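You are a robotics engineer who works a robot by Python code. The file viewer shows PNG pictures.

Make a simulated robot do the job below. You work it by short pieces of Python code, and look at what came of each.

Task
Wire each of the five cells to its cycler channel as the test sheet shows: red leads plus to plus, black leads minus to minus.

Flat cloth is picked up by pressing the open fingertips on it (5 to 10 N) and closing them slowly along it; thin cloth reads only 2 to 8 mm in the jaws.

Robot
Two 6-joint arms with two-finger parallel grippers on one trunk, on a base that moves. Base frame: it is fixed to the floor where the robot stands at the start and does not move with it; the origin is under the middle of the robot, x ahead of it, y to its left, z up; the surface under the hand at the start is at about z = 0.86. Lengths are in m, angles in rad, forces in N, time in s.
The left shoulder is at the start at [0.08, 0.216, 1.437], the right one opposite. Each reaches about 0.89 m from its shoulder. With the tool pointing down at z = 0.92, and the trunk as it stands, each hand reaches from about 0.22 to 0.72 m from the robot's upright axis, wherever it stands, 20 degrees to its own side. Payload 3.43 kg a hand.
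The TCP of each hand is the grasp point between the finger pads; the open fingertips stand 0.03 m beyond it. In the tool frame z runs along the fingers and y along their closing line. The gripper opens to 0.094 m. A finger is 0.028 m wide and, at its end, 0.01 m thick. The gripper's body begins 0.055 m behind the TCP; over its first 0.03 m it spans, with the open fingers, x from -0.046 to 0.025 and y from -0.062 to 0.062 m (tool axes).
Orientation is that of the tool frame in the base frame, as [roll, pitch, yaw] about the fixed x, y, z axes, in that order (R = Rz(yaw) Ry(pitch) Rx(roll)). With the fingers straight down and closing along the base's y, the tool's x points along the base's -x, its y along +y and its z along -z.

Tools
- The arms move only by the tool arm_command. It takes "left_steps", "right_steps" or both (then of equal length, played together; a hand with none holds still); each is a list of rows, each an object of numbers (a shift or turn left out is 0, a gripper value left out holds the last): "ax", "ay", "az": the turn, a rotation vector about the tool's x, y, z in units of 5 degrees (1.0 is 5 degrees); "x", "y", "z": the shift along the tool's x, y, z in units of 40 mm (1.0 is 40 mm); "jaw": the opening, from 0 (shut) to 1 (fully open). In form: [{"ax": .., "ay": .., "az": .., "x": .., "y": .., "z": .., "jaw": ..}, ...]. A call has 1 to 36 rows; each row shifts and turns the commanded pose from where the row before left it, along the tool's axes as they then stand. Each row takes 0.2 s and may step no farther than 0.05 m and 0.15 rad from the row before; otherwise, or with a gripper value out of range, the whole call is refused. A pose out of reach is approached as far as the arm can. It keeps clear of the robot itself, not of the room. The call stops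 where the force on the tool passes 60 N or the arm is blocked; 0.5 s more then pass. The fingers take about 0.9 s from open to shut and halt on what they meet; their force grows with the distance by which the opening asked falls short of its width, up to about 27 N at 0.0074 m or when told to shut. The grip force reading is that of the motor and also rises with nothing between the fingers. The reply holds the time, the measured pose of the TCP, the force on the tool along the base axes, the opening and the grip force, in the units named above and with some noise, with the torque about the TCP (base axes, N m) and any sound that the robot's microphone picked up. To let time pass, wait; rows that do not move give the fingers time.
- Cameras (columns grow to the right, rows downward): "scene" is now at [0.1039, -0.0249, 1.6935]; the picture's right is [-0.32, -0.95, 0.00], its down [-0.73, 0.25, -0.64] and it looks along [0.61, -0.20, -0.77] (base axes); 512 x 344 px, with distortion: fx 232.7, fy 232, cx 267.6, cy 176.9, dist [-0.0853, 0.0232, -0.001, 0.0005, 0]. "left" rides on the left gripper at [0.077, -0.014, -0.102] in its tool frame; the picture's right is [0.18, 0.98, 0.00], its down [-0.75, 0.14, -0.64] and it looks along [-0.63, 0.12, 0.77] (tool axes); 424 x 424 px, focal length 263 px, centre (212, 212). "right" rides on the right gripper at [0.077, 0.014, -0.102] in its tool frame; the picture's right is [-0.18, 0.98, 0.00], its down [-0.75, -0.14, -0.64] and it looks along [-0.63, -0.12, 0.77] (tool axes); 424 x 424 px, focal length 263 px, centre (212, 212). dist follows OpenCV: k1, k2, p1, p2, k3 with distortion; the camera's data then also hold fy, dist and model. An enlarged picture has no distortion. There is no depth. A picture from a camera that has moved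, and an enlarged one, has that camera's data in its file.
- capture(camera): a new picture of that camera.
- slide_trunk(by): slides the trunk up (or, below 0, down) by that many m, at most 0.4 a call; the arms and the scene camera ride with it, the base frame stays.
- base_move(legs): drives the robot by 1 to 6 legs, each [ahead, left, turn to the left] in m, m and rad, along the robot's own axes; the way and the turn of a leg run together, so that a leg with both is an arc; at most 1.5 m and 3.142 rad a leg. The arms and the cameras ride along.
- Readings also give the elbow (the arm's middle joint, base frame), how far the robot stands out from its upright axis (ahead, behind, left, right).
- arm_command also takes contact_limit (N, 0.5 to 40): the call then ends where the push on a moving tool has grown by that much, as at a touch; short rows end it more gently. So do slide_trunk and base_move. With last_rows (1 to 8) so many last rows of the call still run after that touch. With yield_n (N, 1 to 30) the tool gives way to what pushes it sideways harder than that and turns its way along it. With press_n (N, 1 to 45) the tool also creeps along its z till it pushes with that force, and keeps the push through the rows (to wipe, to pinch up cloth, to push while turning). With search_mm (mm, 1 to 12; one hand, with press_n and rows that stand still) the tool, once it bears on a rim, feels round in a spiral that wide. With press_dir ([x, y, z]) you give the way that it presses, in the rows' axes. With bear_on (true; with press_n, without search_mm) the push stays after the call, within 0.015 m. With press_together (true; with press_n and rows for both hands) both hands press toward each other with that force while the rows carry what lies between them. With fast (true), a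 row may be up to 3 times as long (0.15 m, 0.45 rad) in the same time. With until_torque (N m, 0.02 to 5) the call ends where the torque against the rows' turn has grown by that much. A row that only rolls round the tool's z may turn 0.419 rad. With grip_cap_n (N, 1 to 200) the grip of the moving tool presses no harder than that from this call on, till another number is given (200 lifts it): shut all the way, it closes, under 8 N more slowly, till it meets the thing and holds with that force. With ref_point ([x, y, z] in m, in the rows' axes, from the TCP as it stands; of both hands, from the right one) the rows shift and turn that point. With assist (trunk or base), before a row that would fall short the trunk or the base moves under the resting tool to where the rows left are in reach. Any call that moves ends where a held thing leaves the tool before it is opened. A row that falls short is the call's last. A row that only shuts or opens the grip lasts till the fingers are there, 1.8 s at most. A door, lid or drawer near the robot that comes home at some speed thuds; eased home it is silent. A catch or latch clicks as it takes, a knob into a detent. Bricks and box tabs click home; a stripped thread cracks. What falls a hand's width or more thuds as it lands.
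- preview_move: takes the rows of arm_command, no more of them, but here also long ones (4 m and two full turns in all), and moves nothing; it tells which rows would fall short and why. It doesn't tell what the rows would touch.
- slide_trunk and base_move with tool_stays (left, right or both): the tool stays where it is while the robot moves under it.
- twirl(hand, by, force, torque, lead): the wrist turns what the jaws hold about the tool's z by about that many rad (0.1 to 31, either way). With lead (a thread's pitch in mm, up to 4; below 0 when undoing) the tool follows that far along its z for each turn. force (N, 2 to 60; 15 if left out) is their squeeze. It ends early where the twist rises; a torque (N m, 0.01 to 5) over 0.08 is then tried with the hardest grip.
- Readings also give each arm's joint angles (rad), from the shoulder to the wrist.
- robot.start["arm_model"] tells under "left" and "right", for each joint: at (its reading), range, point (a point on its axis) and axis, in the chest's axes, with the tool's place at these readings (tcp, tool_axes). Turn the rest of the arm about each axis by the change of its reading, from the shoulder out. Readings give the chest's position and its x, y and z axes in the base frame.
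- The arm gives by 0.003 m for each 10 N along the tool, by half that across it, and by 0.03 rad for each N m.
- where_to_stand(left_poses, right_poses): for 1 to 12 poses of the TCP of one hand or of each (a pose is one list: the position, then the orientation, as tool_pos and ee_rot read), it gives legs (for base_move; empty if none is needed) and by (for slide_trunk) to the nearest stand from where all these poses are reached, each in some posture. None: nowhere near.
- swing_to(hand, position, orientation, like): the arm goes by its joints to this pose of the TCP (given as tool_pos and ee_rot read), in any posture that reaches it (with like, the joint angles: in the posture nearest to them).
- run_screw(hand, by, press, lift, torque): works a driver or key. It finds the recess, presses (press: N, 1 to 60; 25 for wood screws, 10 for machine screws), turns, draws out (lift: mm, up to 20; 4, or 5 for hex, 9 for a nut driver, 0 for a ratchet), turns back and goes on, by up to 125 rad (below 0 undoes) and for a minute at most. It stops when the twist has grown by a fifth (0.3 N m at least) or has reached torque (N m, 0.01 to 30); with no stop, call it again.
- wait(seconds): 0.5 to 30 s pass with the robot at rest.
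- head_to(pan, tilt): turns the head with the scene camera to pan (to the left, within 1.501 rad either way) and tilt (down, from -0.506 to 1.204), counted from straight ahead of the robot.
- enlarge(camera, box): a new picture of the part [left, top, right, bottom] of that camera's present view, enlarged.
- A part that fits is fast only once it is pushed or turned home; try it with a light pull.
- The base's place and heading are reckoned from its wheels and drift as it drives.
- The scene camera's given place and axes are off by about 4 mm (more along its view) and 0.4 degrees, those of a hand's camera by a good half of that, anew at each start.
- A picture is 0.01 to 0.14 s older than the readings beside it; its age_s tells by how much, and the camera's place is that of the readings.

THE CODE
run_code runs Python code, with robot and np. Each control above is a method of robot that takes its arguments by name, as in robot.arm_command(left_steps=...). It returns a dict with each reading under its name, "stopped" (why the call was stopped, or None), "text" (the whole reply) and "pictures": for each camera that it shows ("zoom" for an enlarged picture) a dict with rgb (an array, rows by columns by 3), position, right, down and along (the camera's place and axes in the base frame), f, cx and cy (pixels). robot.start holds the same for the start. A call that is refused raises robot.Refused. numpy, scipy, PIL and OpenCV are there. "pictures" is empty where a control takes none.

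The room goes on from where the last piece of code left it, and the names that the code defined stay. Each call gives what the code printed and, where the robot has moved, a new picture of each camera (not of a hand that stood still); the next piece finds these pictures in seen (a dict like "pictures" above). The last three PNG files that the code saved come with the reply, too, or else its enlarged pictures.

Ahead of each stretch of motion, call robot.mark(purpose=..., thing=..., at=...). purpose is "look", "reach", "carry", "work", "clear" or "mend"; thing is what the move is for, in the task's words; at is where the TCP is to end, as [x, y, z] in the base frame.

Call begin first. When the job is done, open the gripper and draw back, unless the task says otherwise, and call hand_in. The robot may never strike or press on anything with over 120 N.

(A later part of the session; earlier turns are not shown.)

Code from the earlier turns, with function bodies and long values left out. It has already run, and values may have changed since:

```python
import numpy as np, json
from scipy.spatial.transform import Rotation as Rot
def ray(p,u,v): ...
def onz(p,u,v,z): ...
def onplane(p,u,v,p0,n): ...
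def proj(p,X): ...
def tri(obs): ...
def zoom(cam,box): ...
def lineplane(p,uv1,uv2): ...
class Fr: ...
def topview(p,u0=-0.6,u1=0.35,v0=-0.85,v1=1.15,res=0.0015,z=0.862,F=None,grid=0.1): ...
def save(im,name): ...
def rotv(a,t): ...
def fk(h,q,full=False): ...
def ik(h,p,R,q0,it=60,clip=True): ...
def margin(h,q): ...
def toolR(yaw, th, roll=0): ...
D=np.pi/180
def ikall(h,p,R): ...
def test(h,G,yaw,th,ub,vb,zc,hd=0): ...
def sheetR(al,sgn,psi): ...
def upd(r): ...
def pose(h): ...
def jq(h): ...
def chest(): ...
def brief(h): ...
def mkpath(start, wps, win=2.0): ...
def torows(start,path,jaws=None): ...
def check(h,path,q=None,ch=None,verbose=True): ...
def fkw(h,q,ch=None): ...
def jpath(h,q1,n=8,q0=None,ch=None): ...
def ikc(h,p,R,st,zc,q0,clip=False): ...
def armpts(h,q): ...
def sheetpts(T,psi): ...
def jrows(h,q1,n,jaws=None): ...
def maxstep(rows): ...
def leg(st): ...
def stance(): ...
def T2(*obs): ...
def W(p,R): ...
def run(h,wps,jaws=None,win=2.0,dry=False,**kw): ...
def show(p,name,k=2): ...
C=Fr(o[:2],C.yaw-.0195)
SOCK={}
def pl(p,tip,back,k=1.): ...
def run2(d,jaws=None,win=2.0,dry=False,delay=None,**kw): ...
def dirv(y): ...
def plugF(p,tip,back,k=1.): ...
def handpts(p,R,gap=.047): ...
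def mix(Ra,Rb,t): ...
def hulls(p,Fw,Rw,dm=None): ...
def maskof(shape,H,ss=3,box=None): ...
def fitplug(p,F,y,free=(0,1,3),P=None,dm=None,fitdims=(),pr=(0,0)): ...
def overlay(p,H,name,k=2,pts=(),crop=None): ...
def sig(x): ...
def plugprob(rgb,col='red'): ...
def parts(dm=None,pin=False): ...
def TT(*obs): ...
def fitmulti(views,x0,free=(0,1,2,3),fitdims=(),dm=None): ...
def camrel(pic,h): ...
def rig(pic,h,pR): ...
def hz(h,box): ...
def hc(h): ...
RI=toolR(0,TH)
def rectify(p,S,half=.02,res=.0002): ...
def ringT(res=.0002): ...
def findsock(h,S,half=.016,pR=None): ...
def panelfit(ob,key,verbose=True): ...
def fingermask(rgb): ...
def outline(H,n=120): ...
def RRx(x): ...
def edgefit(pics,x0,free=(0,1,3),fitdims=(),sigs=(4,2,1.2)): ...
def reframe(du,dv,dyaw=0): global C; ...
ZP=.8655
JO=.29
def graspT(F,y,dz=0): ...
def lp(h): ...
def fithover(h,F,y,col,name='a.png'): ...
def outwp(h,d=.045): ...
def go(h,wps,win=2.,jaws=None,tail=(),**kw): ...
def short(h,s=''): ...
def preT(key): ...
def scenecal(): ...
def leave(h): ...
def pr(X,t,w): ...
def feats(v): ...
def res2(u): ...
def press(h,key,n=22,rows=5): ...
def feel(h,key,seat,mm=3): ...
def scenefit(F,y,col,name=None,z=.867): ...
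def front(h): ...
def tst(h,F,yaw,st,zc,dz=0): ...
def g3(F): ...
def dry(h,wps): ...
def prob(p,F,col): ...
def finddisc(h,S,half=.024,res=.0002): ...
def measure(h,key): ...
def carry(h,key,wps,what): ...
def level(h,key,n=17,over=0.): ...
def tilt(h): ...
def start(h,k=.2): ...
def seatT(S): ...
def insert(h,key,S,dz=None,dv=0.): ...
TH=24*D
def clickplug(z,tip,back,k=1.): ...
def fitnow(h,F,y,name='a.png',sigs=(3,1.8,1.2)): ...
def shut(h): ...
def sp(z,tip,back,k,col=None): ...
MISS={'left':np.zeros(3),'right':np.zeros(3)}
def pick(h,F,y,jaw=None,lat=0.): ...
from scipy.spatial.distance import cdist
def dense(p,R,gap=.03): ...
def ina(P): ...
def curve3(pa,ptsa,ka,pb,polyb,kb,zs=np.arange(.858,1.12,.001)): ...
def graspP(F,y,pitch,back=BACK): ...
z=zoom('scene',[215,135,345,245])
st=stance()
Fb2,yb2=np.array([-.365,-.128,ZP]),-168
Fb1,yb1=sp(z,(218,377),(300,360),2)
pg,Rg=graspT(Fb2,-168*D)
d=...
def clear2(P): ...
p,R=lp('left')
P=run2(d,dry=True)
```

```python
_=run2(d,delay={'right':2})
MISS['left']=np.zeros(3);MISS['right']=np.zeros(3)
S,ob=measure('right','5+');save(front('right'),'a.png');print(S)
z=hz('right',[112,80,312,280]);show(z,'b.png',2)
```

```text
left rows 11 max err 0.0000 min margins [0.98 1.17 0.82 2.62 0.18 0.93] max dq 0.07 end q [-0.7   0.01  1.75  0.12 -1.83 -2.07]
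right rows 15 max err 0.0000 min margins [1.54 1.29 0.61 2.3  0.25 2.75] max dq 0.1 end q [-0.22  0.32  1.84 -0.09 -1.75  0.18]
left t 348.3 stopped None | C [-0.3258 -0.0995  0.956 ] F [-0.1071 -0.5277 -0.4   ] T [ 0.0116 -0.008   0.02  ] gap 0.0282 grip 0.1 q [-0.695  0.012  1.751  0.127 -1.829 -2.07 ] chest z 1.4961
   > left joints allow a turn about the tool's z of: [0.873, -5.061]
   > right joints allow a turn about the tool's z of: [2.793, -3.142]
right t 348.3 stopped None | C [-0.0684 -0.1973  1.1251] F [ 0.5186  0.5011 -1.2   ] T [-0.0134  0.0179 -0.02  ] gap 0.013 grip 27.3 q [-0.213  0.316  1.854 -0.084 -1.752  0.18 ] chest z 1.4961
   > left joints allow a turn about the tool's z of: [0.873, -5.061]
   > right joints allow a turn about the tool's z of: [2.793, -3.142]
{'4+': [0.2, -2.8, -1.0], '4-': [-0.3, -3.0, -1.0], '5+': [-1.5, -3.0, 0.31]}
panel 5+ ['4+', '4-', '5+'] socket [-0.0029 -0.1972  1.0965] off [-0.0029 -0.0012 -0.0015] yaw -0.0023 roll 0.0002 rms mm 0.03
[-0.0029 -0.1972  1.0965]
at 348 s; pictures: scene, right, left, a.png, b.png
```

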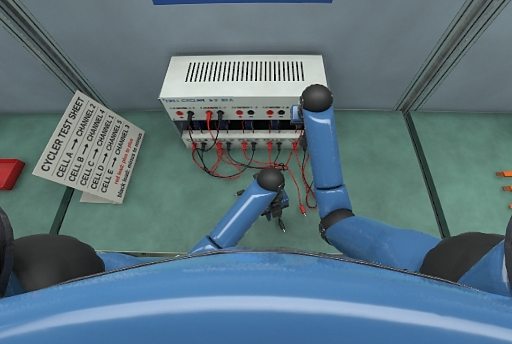

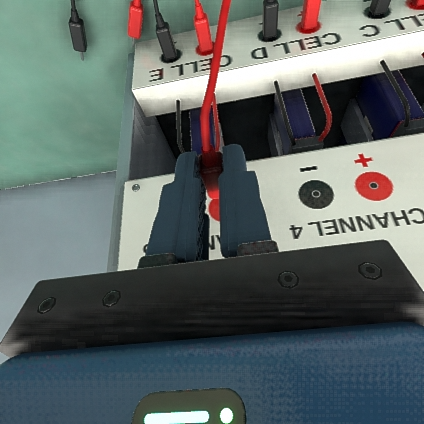

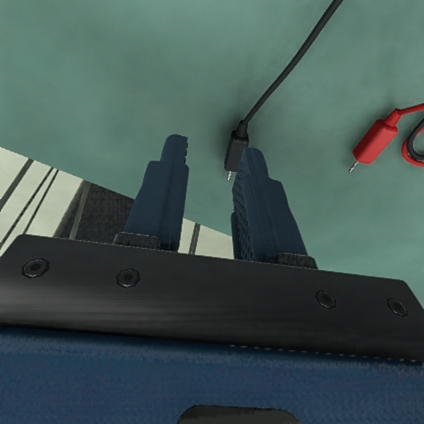

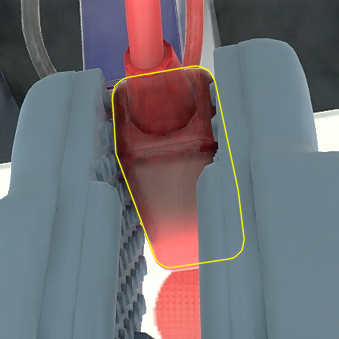

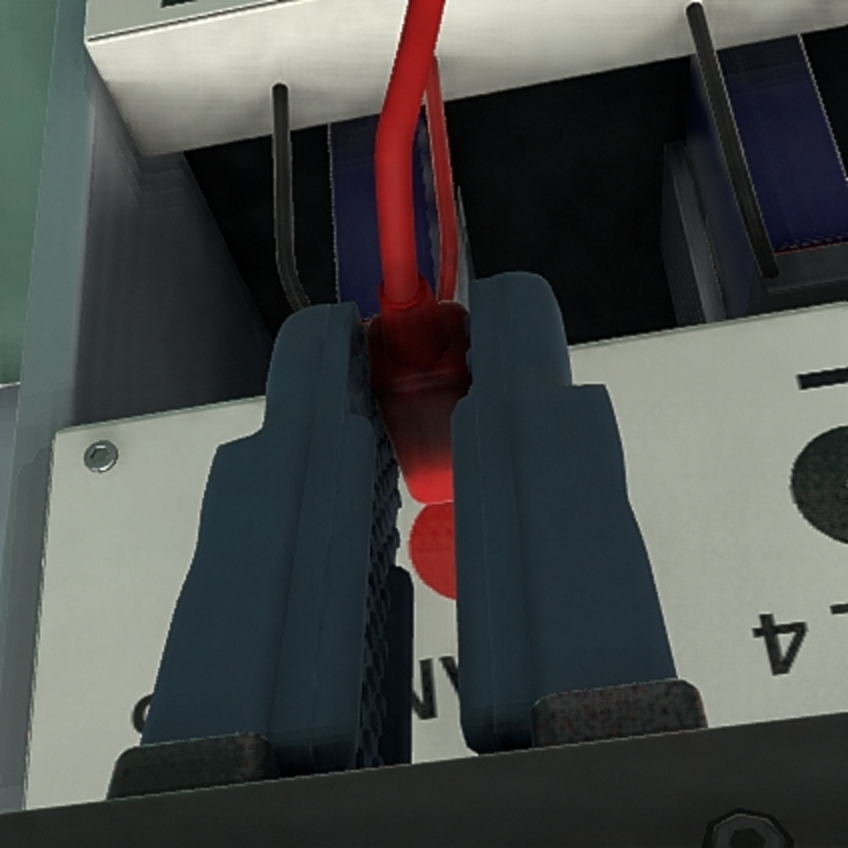

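```python
insert('right','5+',S)
z=zoom('scene',[215,135,345,245]);show(z,'b.png',2)
```

```text
lined up, mm [-21.9   1.6  -1.4]
right t 350.9 [-0.0425 -0.197   1.1218] F [ 1.4 -1.1 -4.3] gap 0.013 grip 27.3 vs seat mm [-8.1  0.2 -0.9] tilt [-0.004  0.014  0.003]
   > stopped in row 6 (right hand): the force on the tool changed by as much as was asked; the commanded pose now lies on the row's line, as far along as the tool got
right t 352.6 [-0.035  -0.1977  1.1213] F [-10.5  -0.4  -5. ] gap 0.013 grip 27.3 levelled; tilt [0.004 0.002 0.004]
   > heard: snap
SNAP
at 353 s; pictures: scene, right, a.png, b.png
```

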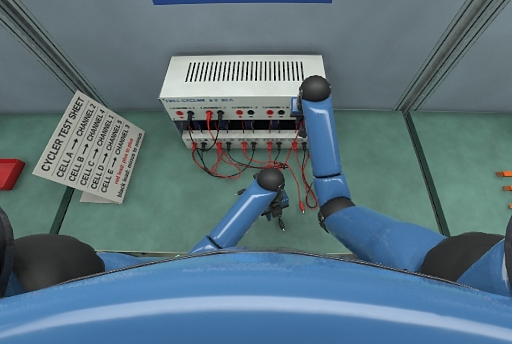

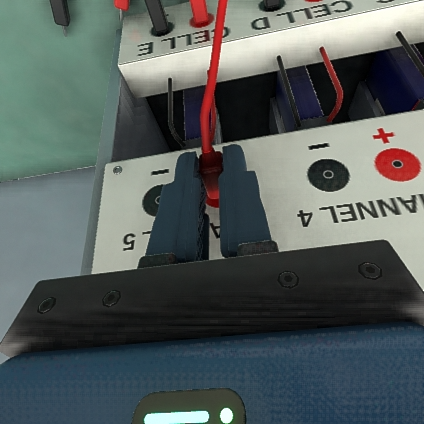

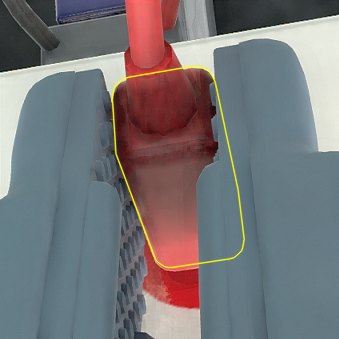

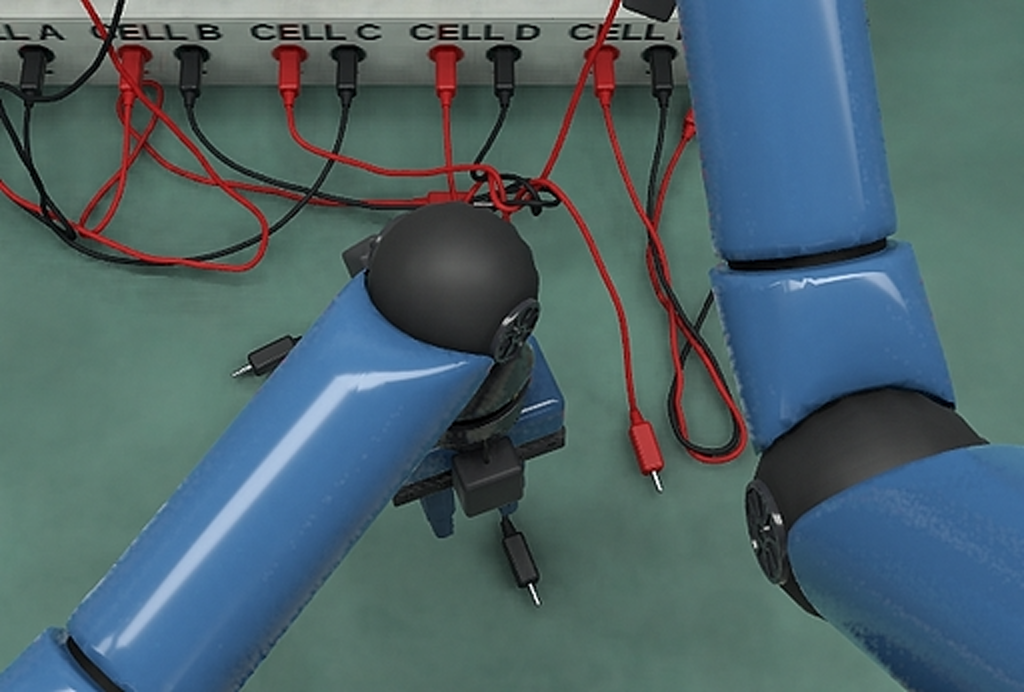

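```python
robot.mark(purpose='clear',thing='red plug in channel 5 plus',at=[float(v) for v in C.w([-.12,-.44,1.04])])
leave('right')
go('right',[outwp('right',.045),(*W([-.10,-.24,1.17],toolR(0,20*D)),.03),(*W([-.12,-.44,1.06],toolR(-12*D,TH)),.035)])
c=hc('left');print(lp('left')[0])
F,y=fithover('left',[-.368,-.125],-168*D,'black')
z=zoom('scene',[215,135,345,245]);show(z,'b.png',2)
```

```text
right t 353.7 [-0.0397 -0.1981  1.1235] F [-0.6  0.2 -0.6] gap 0.0269 grip 0.0 
right t 356.8 [-0.1213 -0.4409  1.0604] F [-1.  -0.6 -0.3] gap 0.0269 grip 0.0 rows 13 margin 0.05 miss [ 1.3  0.9 -0.4]
[-0.3244 -0.098   0.9548]
plug [-0.3634 -0.1376  0.8655] yaw -159.7 moved [ 0.0046 -0.0126] 8.3 fill 0.77 edge 0.46
at 357 s; pictures: scene, right, a.png, b.png
```

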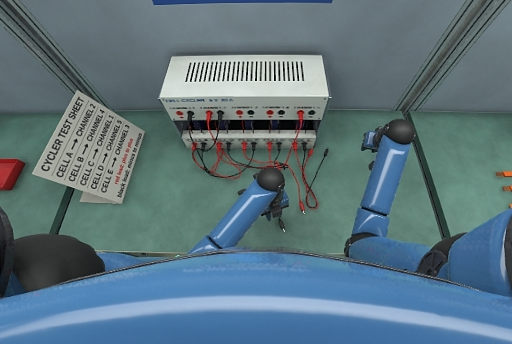

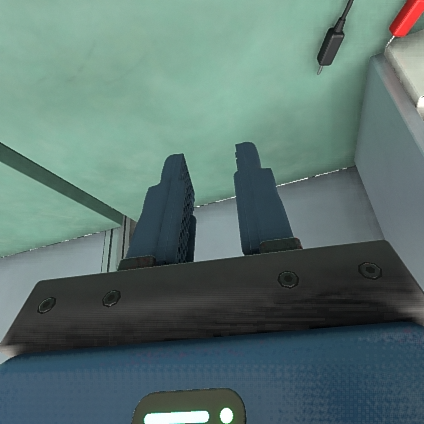

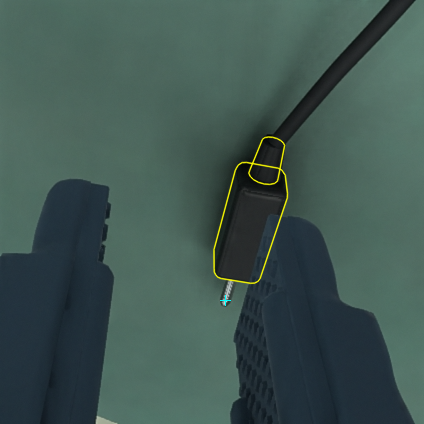

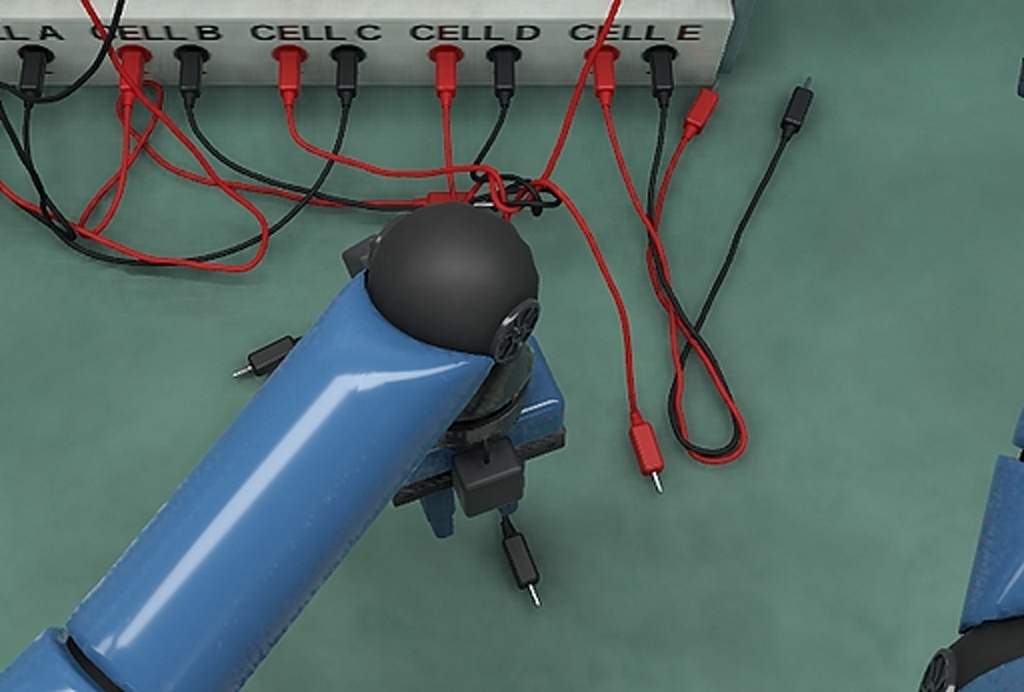

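```python
robot.mark(purpose='reach',thing='free plug of the black cell D lead',at=[float(v) for v in C.w(graspT(F,y)[0])])
pick('left',F,y);save(front('left'),'a.png')
pre=[(*W([-.345,-.13,.915],toolR(-158*D,20*D)),.015),(*W([-.42,-.155,.925],toolR(-145*D,12*D)),.015)]
wps=[(*W([-.345,-.235,1.0],toolR(-105*D,14*D)),.025),(*W([-.21,-.27,1.09],toolR(-42*D,18*D)),.025),(*W([-.11,-.243,1.124],RI),.022)]
P=run2({'left':pre+wps+[(*W(preT('5-'),RI),.015)]},dry=True);print(clear2(P))
```

```text
left t 359.2 [-0.3303 -0.1255  0.8942] F [-0.4  0.9  0. ] gap 0.0132 grip 26.3 rows 8 margin 0.18 miss [0.2 0.2 0. ]
left rows 32 max err 0.0000 min margins [0.91 1.1  0.83 2.52 0.26 0.88] max dq 0.13 end q [-0.73  0.68  1.24 -0.27 -1.6   0.68]
32 every row is in reach
[0.037 0.032 0.085 0.086]
at 359 s; pictures: scene, left, a.png
```

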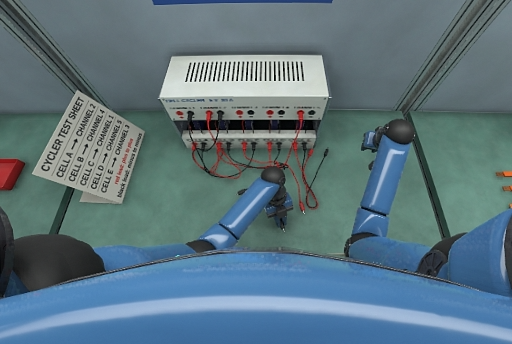

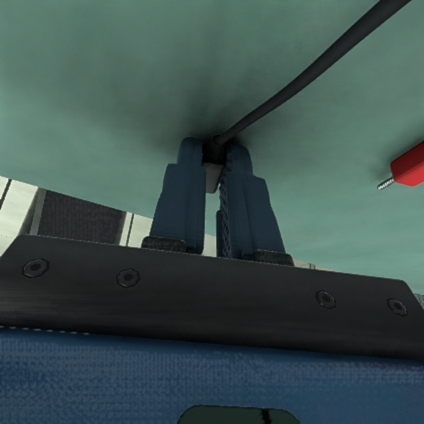

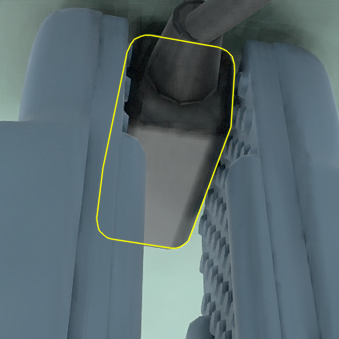

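```python
robot.mark(purpose='carry',thing='black cell D lead to channel 5 minus',at=[float(v) for v in C.w(seatT(SOCK['5-']))])
go('left',pre,contact_limit=4)
z=zoom('scene',[235,135,325,215]);show(z,'b.png',2)
```

```text
left t 364.0 [-0.4194 -0.155   0.9258] F [0.4 0.3 0.1] gap 0.0132 grip 27.0 rows 10 margin 0.26 miss [-0.6 -0.  -0.8]
at 364 s; pictures: scene, left, b.png
```

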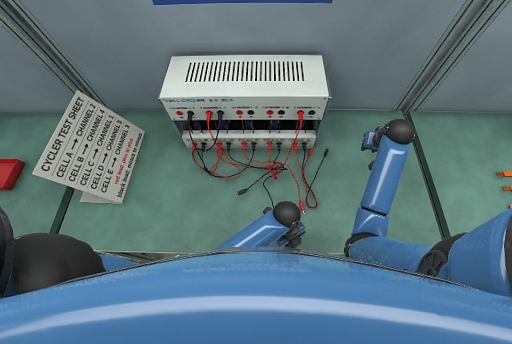

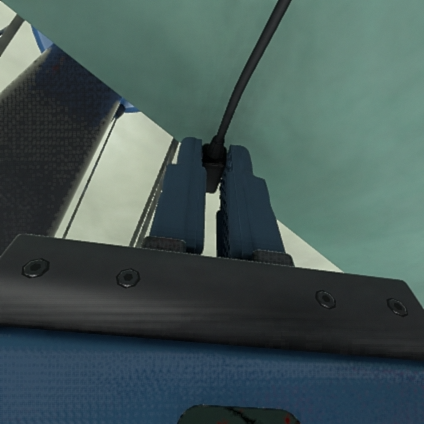

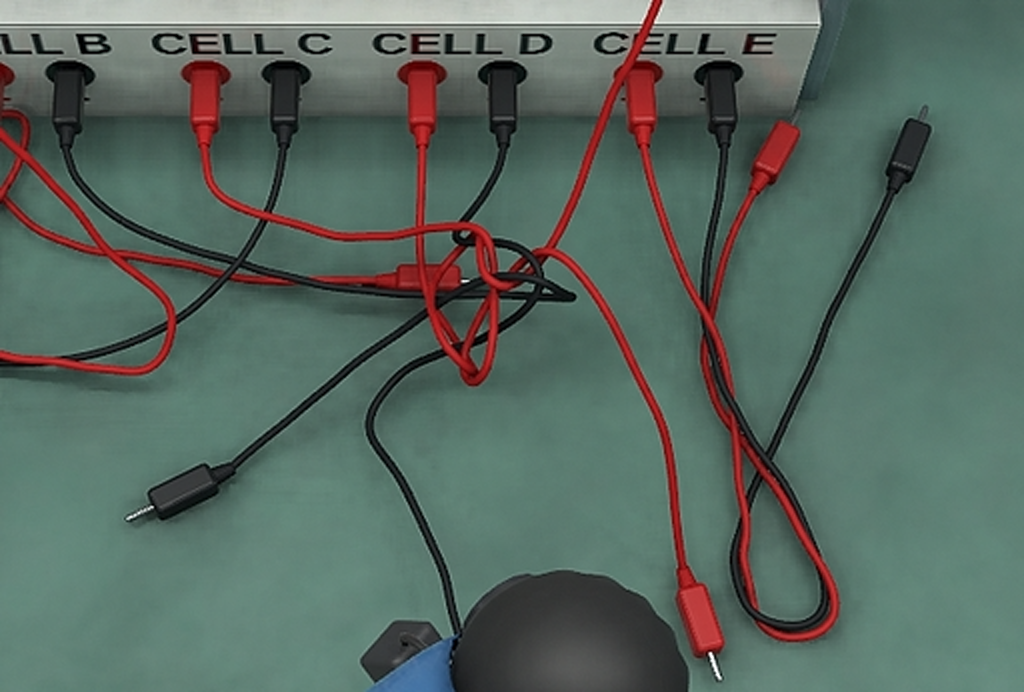

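```python
S=carry('left','5-',wps,'black cell D lead to channel 5 minus');print(S)
z=zoom('scene',[235,135,325,215]);show(z,'b.png',2)
```

```text
left t 369.4 [-0.0675 -0.2368  1.1234] F [ 0.4 -0.3  0.3] gap 0.0132 grip 26.9 rows 25 margin 0.31 miss [-0.   0.8  1. ]
{'4+': [-0.2, -2.7, -1.0], '4-': [-0.4, -2.7, -1.0], '5-': [-1.3, -2.4, 0.35]}
panel 5- ['4+', '4-', '5-'] socket [-0.0012 -0.2374  1.0962] off [-0.0012 -0.0014 -0.0018] yaw 0.0006 roll -0.0018 rms mm 0.03
[-0.0012 -0.2374  1.0962]
at 369 s; pictures: scene, left, a.png, b.png
```

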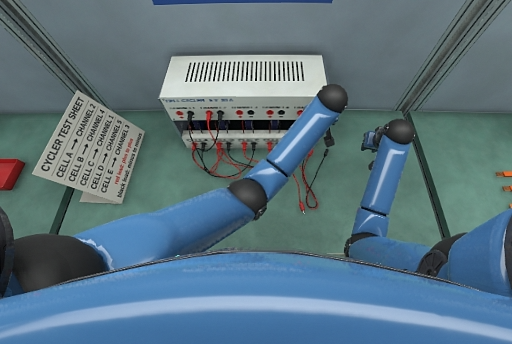

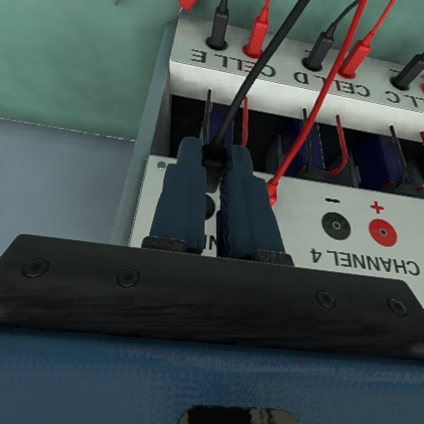

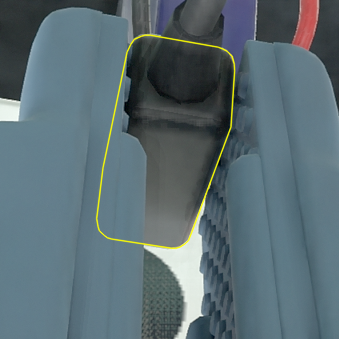

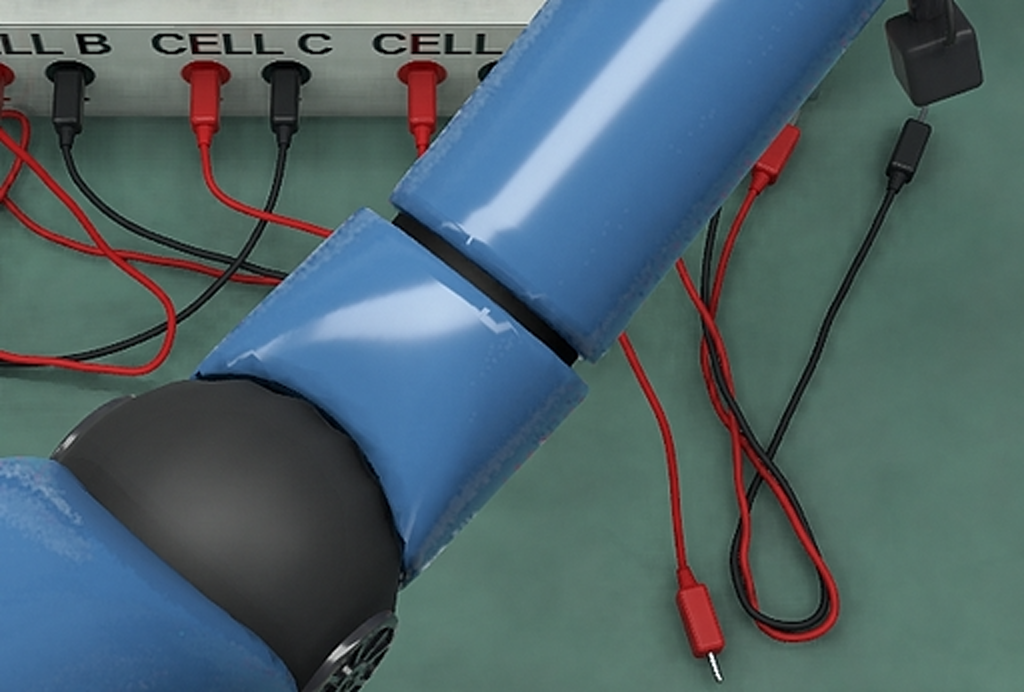

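```python
ok=insert('left','5-',S)
z=zoom('scene',[215,135,305,215]);show(z,'b.png',2)
```

```text
lined up, mm [-21.8  -0.4   0.2]
left t 372.2 [-0.0358 -0.2374  1.1221] F [-4.  -0.9 -2.4] gap 0.0132 grip 27.2 vs seat mm [-3.1 -0.1 -0.6] tilt [-0.001  0.014 -0.006]
   > heard: snap
   > stopped in row 7 (left hand): the force on the tool changed by as much as was asked; the commanded pose now lies on the row's line, as far along as the tool got
SNAP
at 372 s; pictures: scene, left, a.png, b.png
```

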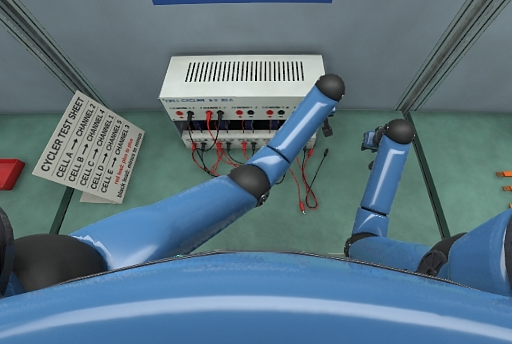

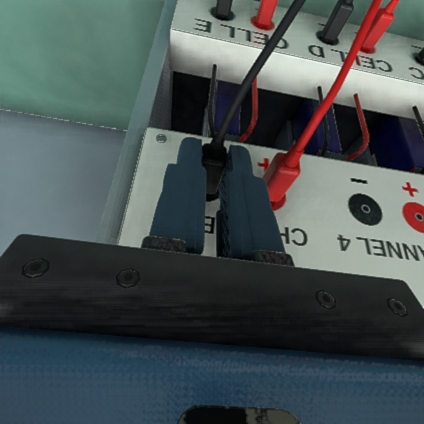

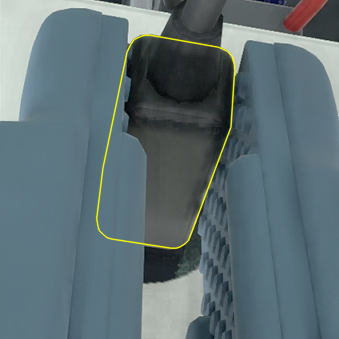

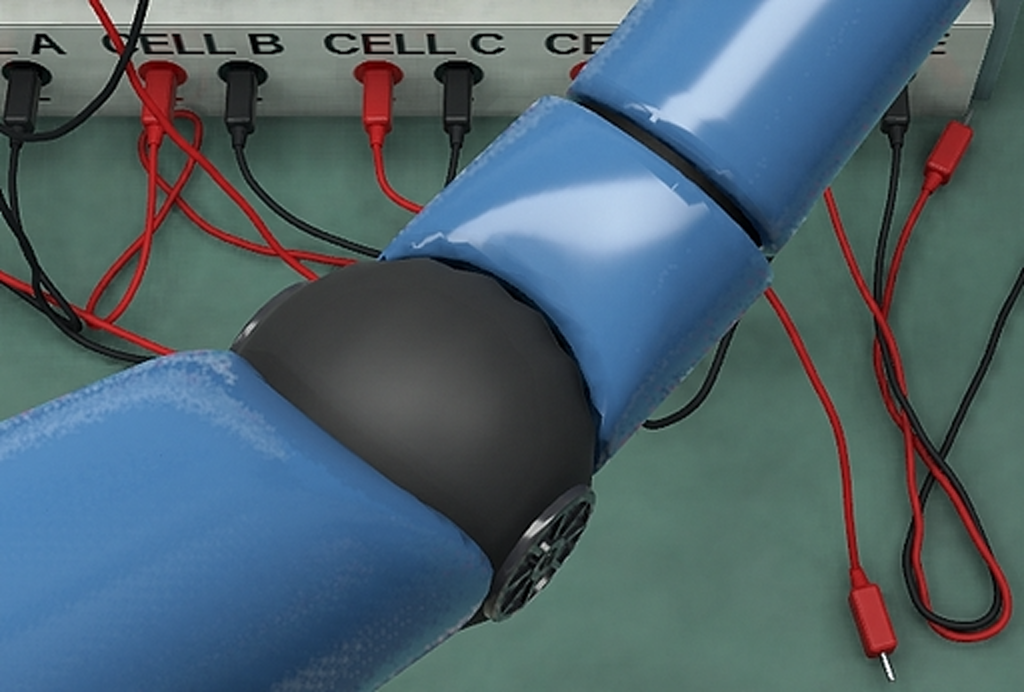

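```python
F,y=np.array([-.225,.022,ZP]),117*D
pg,Rg=graspT(F,y)
robot.mark(purpose='clear',thing='black plug in channel 5 minus',at=[float(v) for v in outwp('left',.045)[0]])
leave('left')
robot.mark(purpose='reach',thing='free plug of the black cell B lead',at=[float(v) for v in C.w(pg)])
wps=[outwp('left',.045),(*W([-.13,-.17,1.16],toolR(15*D,16*D)),.03),(*W([-.22,-.01,1.07],toolR(70*D,10*D)),.03),(*W(pg+[0,.005,.075],toolR(112*D,12*D)),.022)]
dry('left',wps)
go('left',wps)
z=zoom('scene',[235,135,325,215]);show(z,'b.png',2)
```

```text
left t 373.8 [-0.0335 -0.2379  1.1221] F [0.2 0.8 0.4] gap 0.0269 grip 0.1 
left rows 21 max err 0.0389 min margins [1.16 1.31 0.65 2.6  0.   0.63] max dq 0.13 end q [-0.45  0.19  1.57 -0.15 -1.91  2.37]
Traceback (most recent call last):
  File "code157", line 8, in <module>
    go('left',wps)
    ~~^^^^^^^^^^^^
  File "code51", line 8, in go
    assert es.max()<.002,(es,mg)
           ^^^^^^^^^^^^^
AssertionError: (array([0.    , 0.    , 0.    , 0.    , 0.    , 0.    , 0.    , 0.0077,
       0.0169, 0.0248, 0.0312, 0.0359, 0.0389, 0.0381, 0.0301, 0.0176,
       0.0049, 0.    , 0.    , 0.    , 0.    ]), array([1.1604, 1.3144, 0.6504, 2.6041, 0.    , 0.6349]))
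at 374 s; pictures: scene, left
```

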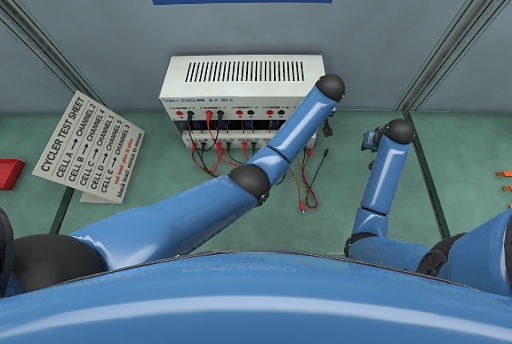

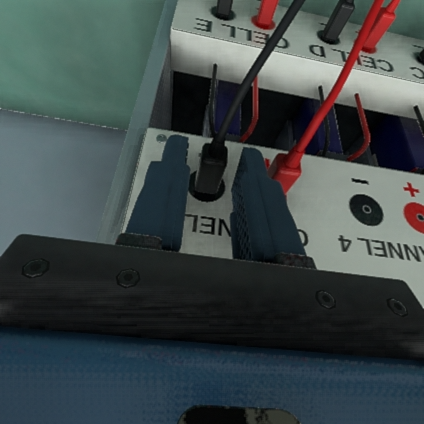

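```python
def leanR(yaw,th,phi,side=0): return Rot.from_euler('x',side*D).as_matrix()@Rot.from_euler('y',-phi*D).as_matrix()@toolR(yaw*D,th*D)
wps=[outwp('left',.045),(*W([-.12,-.17,1.16],leanR(12,0,26)),.03),(*W([-.19,-.02,1.08],leanR(60,0,22)),.03),(*W([-.21,.0,1.01],leanR(95,6,10)),.03),(*W(pg+[0,.005,.07],leanR(112,16,3)),.022)]
qs,es=dry('left',wps)
if es.max()<.002:
    go('left',wps)
    z=zoom('scene',[235,135,325,215]);show(z,'b.png',2)
```

```text
left rows 22 max err 0.0000 min margins [1.16 1.2  0.52 2.57 0.11 0.61] max dq 0.15 end q [-0.48  0.19  1.54 -0.21 -1.9   2.39]
left t 378.6 [-0.2084 -0.004   0.962 ] F [-0.5  0.1 -0.1] gap 0.0269 grip 0.0 rows 22 margin 0.11 miss [-0.5 -0.6  2.2]
at 379 s; pictures: scene, left, b.png
```

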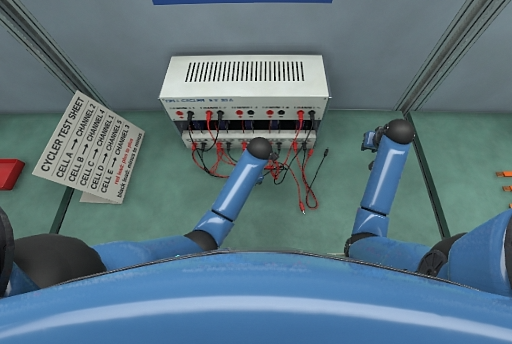

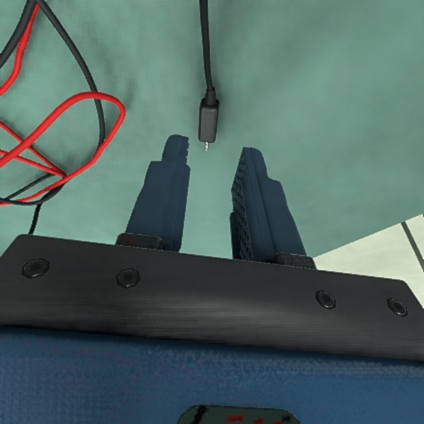

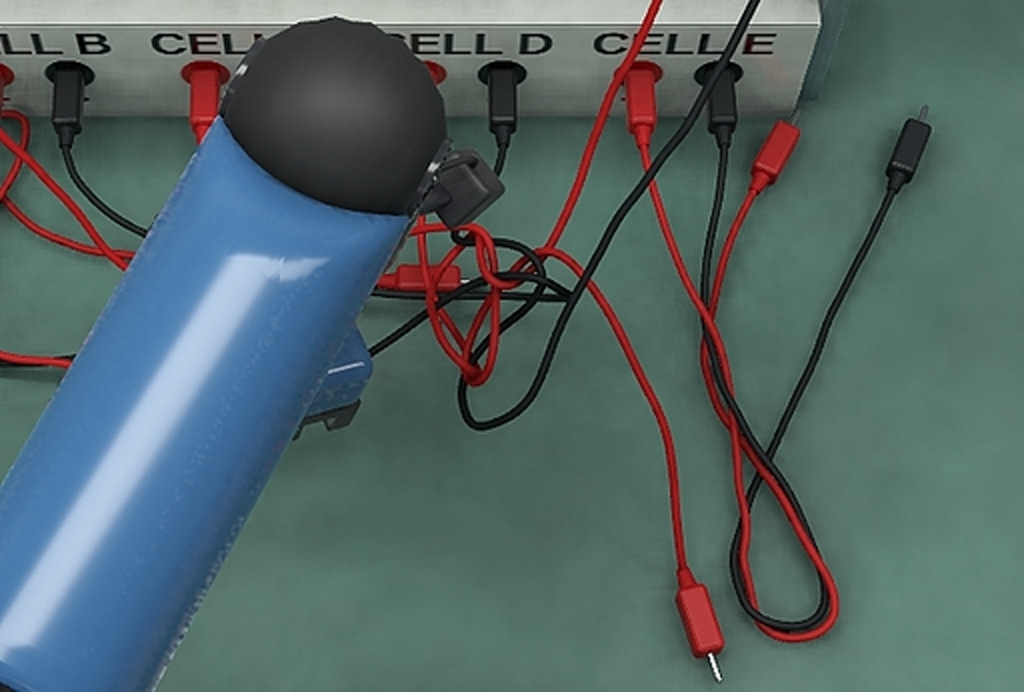

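```python
F,y=fithover('left',[-.222,.022],117*D,'black')
pg,Rg=graspT(F,y)
go('left',[(*W(pg+[0,0,.02],Rg),.016),(*W(pg,Rg),.012)],win=1.5)
F,y=fitnow('left',F,y,'b.png')
```

```text
plug [-0.2202  0.0412  0.8655] yaw 118.2 moved [0.0018 0.0192] 1.2 fill 0.84 edge 0.56
left t 380.2 [-0.2035  0.0093  0.894 ] F [ 0.6  0.  -0.6] gap 0.0269 grip 0.0 rows 7 margin 0.13 miss [0.  0.6 0.2]
plug [-0.2219  0.0411  0.8655] yaw 119.3 edge 0.58 ahead 0.0367 lat 0.0012
at 380 s; pictures: scene, left, a.png, b.png
```

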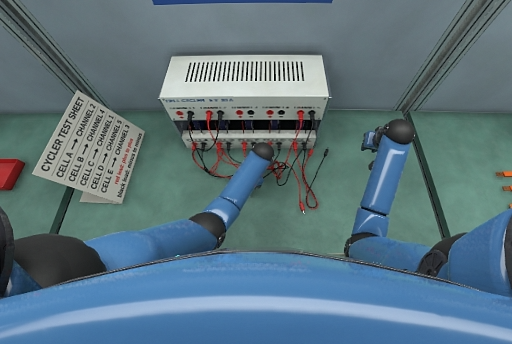

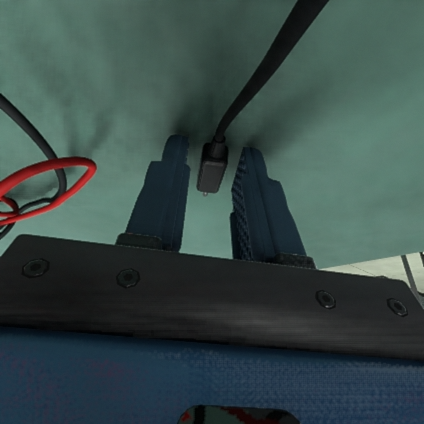

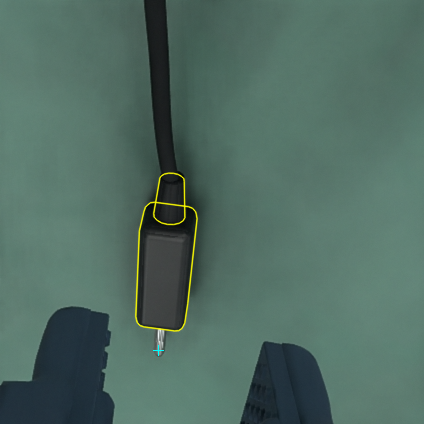

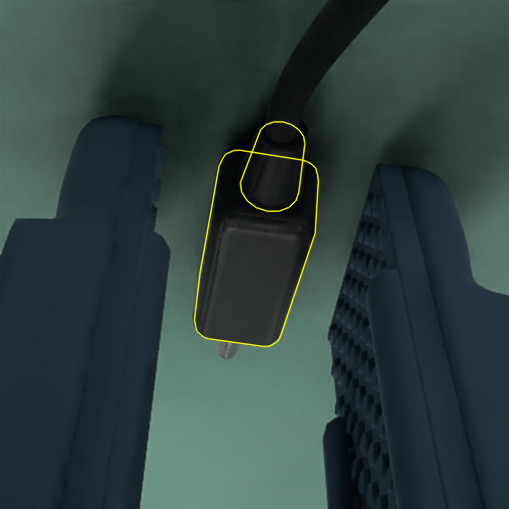

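```python
shut('left');save(front('left'),'a.png')
robot.mark(purpose='carry',thing='black cell B lead to channel 4 minus',at=[float(v) for v in C.w(seatT(SOCK['4-']))])
go('left',[(*W([-.215,.018,.915],leanR(116,20,2)),.015),(*W([-.26,.055,.935],leanR(108,14,5)),.015)],contact_limit=3)
z=zoom('scene',[235,135,325,215]);show(z,'b.png',2)
```

```text
left t 381.4 [-0.2033  0.0091  0.8938] F [-0.3  0.2 -0.5] gap 0.0132 grip 27.1 
left t 385.4 [-0.2582  0.0538  0.9343] F [ 0.6 -0.7  0. ] gap 0.0132 grip 26.8 rows 8 margin 0.20 miss [-1.8  1.2  0.7]
at 385 s; pictures: scene, left, a.png, b.png
```

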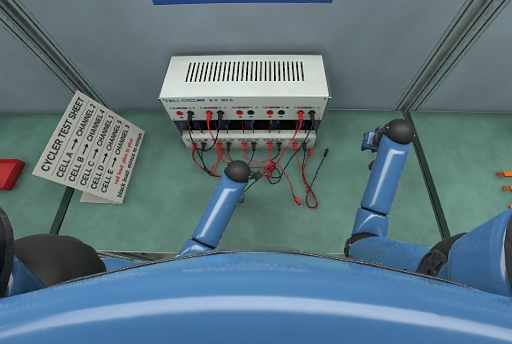

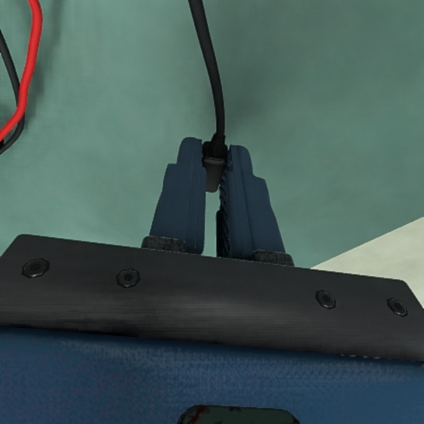

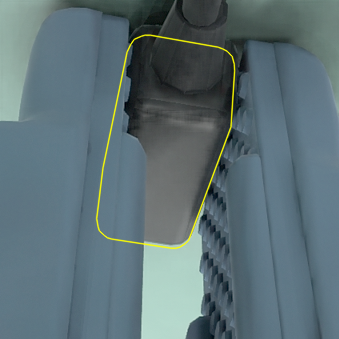

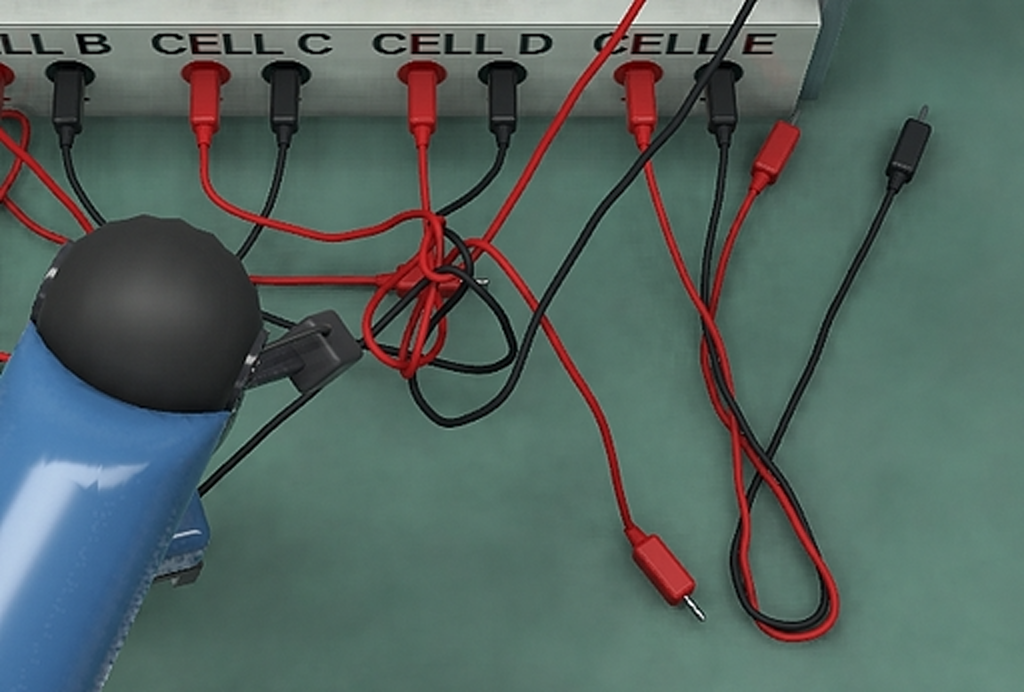

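```python
wps=[(*W([-.22,.02,1.01],leanR(68,2,20)),.025),(*W([-.16,-.06,1.09],leanR(22,0,26)),.025),(*W([-.105,-.118,1.122],RI),.02)]
qs,es=dry('left',wps+[(*W(preT('4-'),RI),.015)])
if es.max()<.002:
    S=carry('left','4-',wps,'black cell B lead to channel 4 minus');print(S)
    z=zoom('scene',[235,135,325,215]);show(z,'b.png',2)
```

```text
left rows 22 max err 0.0000 min margins [1.28 1.05 0.55 2.62 0.24 0.76] max dq 0.12 end q [-0.57  0.49  1.57 -0.22 -1.7   0.5 ]
left t 390.1 [-0.0696 -0.1294  1.124 ] F [-0.  -0.4 -0.6] gap 0.0132 grip 27.1 rows 22 margin 0.24 miss [2.1 1.4 0.4]
{'3+': [-2.7, -2.3, -1.0], '3-': [-2.8, -2.3, -1.0], '4-': [-3.0, -2.0, 0.29], '5+': [-3.7, -2.1, 0.74], '5-': [-4.1, -2.0, 0.5]}
panel 4- ['3+', '3-', '4-', '5+', '5-'] socket [-0.0011 -0.1312  1.0965] off [-0.0011 -0.0032 -0.0015] yaw -0.0041 roll -0.0034 rms mm 0.04
[-0.0011 -0.1312  1.0965]
at 390 s; pictures: scene, left, a.png, b.png
```

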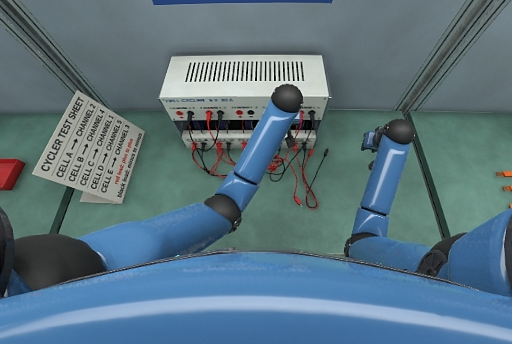

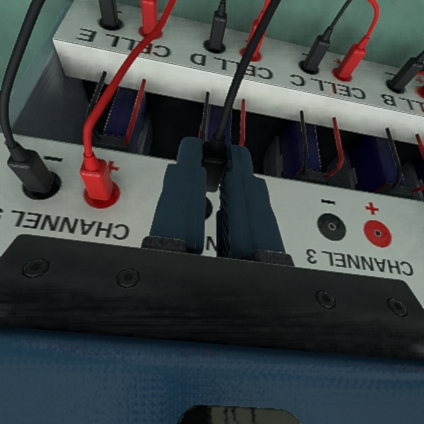

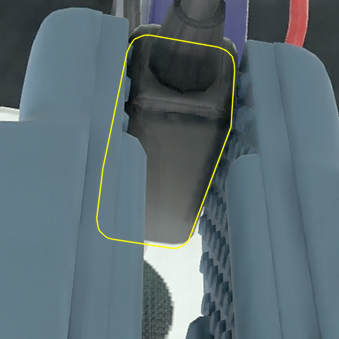

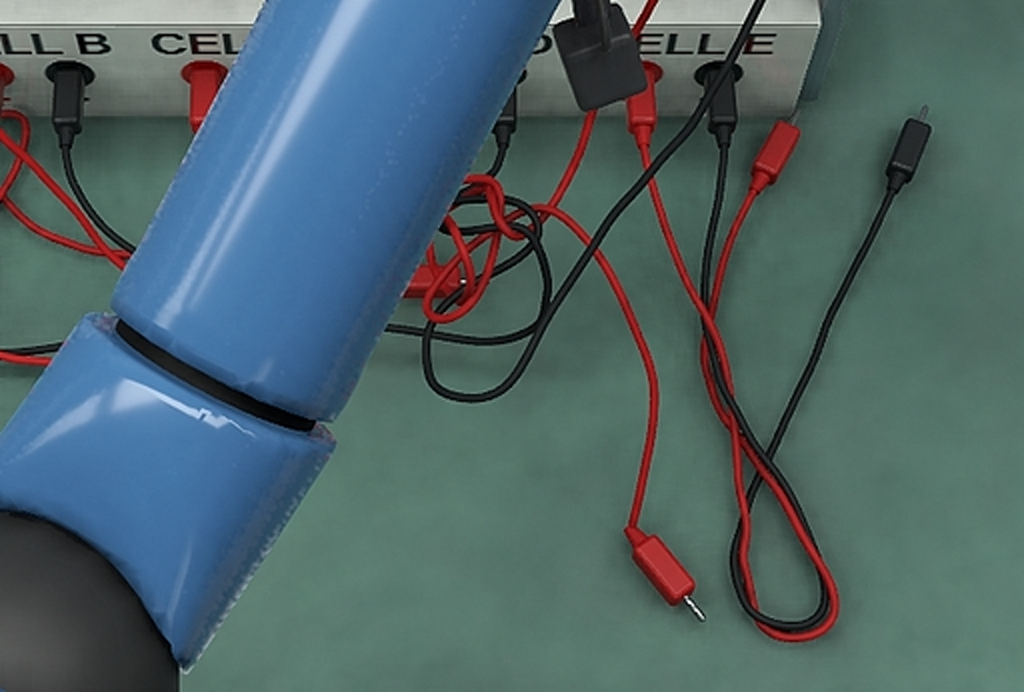

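```python
ok=insert('left','4-',S,dz=.0007)
z=zoom('scene',[235,135,325,215]);show(z,'b.png',2)
```

```text
lined up, mm [-20.2   1.7   1. ]
left t 392.6 [-0.0447 -0.1321  1.1241] F [-4.7  0.6  0.6] gap 0.0132 grip 27.1 vs seat mm [-12.1  -0.9   0.5] tilt [0.004 0.021 0.001]
   > stopped in row 6 (left hand): the force on the tool changed by as much as was asked; the commanded pose now lies on the row's line, as far along as the tool got
left t 399.8 [-0.0361 -0.1306  1.1227] F [-3.6  0.1  0.5] gap 0.0132 grip 26.7 felt; vs seat mm [-3.5  0.6 -0.9] tilt [-0.01   0.038 -0.006]
   > the left tool went since the first touch: [0.0102, 0.0016, -0.0008]
   > stopped in row 5 (left hand): it sank and bears again, or is held from two sides; the commanded pose is now the measured one
left t 401.4 [-0.0326 -0.1304  1.1228] F [-13.6   1.1   1. ] gap 0.0132 grip 27.7 levelled; tilt [ 0.001  0.012 -0.   ]
   > heard: snap
SNAP
at 401 s; pictures: scene, left, a.png, b.png
```

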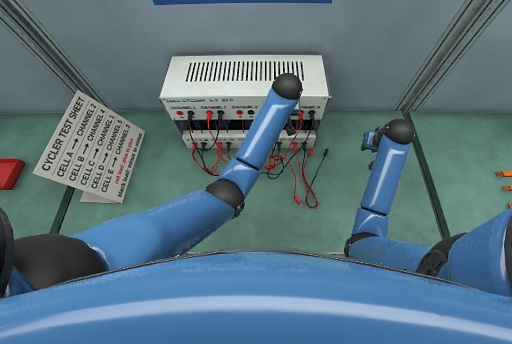

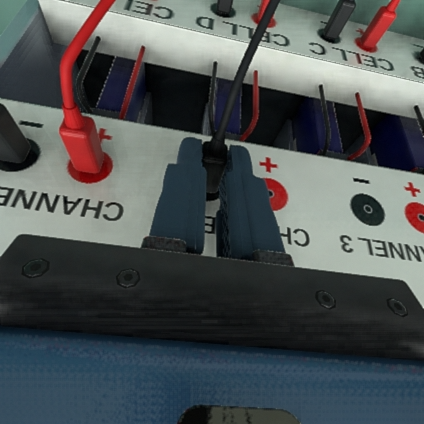

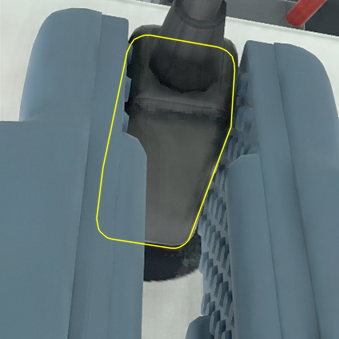

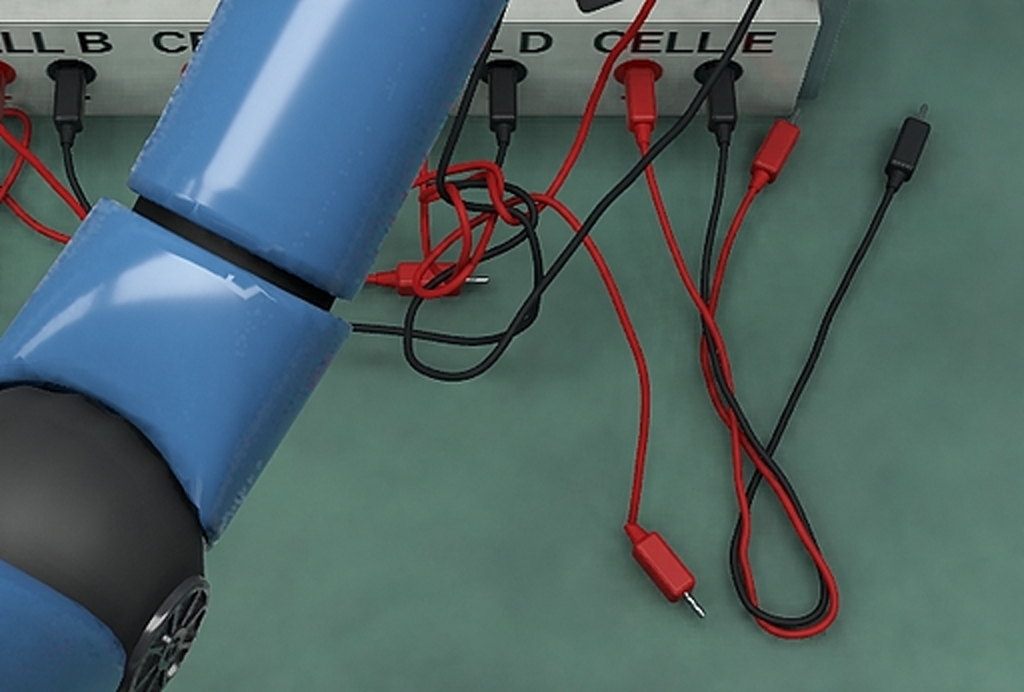

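```python
FM,yM=np.array([-.103,-.107,ZP]),-92*D
pg,Rg=graspT(FM,yM)
robot.mark(purpose='clear',thing='black plug in channel 4 minus',at=[float(v) for v in outwp('left',.045)[0]])
leave('left')
robot.mark(purpose='reach',thing='free plug of the red cell B lead',at=[float(v) for v in C.w(pg)])
wps=[outwp('left',.045),(*W([-.115,-.08,1.145],leanR(-18,0,26)),.025),(*W([-.135,-.035,1.07],leanR(-58,8,20)),.025),(*W([-.125,-.03,1.02],leanR(-82,14,12)),.02)]
qs,es=dry('left',wps)
if es.max()<.002:
    go('left',wps)
    Hm=hc('left');show(Hm,'a.png',2)
    Zm=zoom('scene',[225,135,315,215]);show(Zm,'b.png',2)
```

```text
left t 402.4 [-0.0333 -0.1299  1.1203] F [ 0.3  0.1 -0.3] gap 0.0273 grip 0.0 
left rows 17 max err 0.0000 min margins [1.32 1.3  0.65 2.63 0.2  1.87] max dq 0.14 end q [-0.3   0.19  1.7   0.16 -1.59 -1.13]
left t 406.2 [-0.1251 -0.0286  1.0217] F [-0.1 -0.2 -0.1] gap 0.0273 grip 0.1 rows 17 margin 0.20 miss [ 0.1 -1.4 -1.7]
at 406 s; pictures: scene, left, a.png, b.png
```

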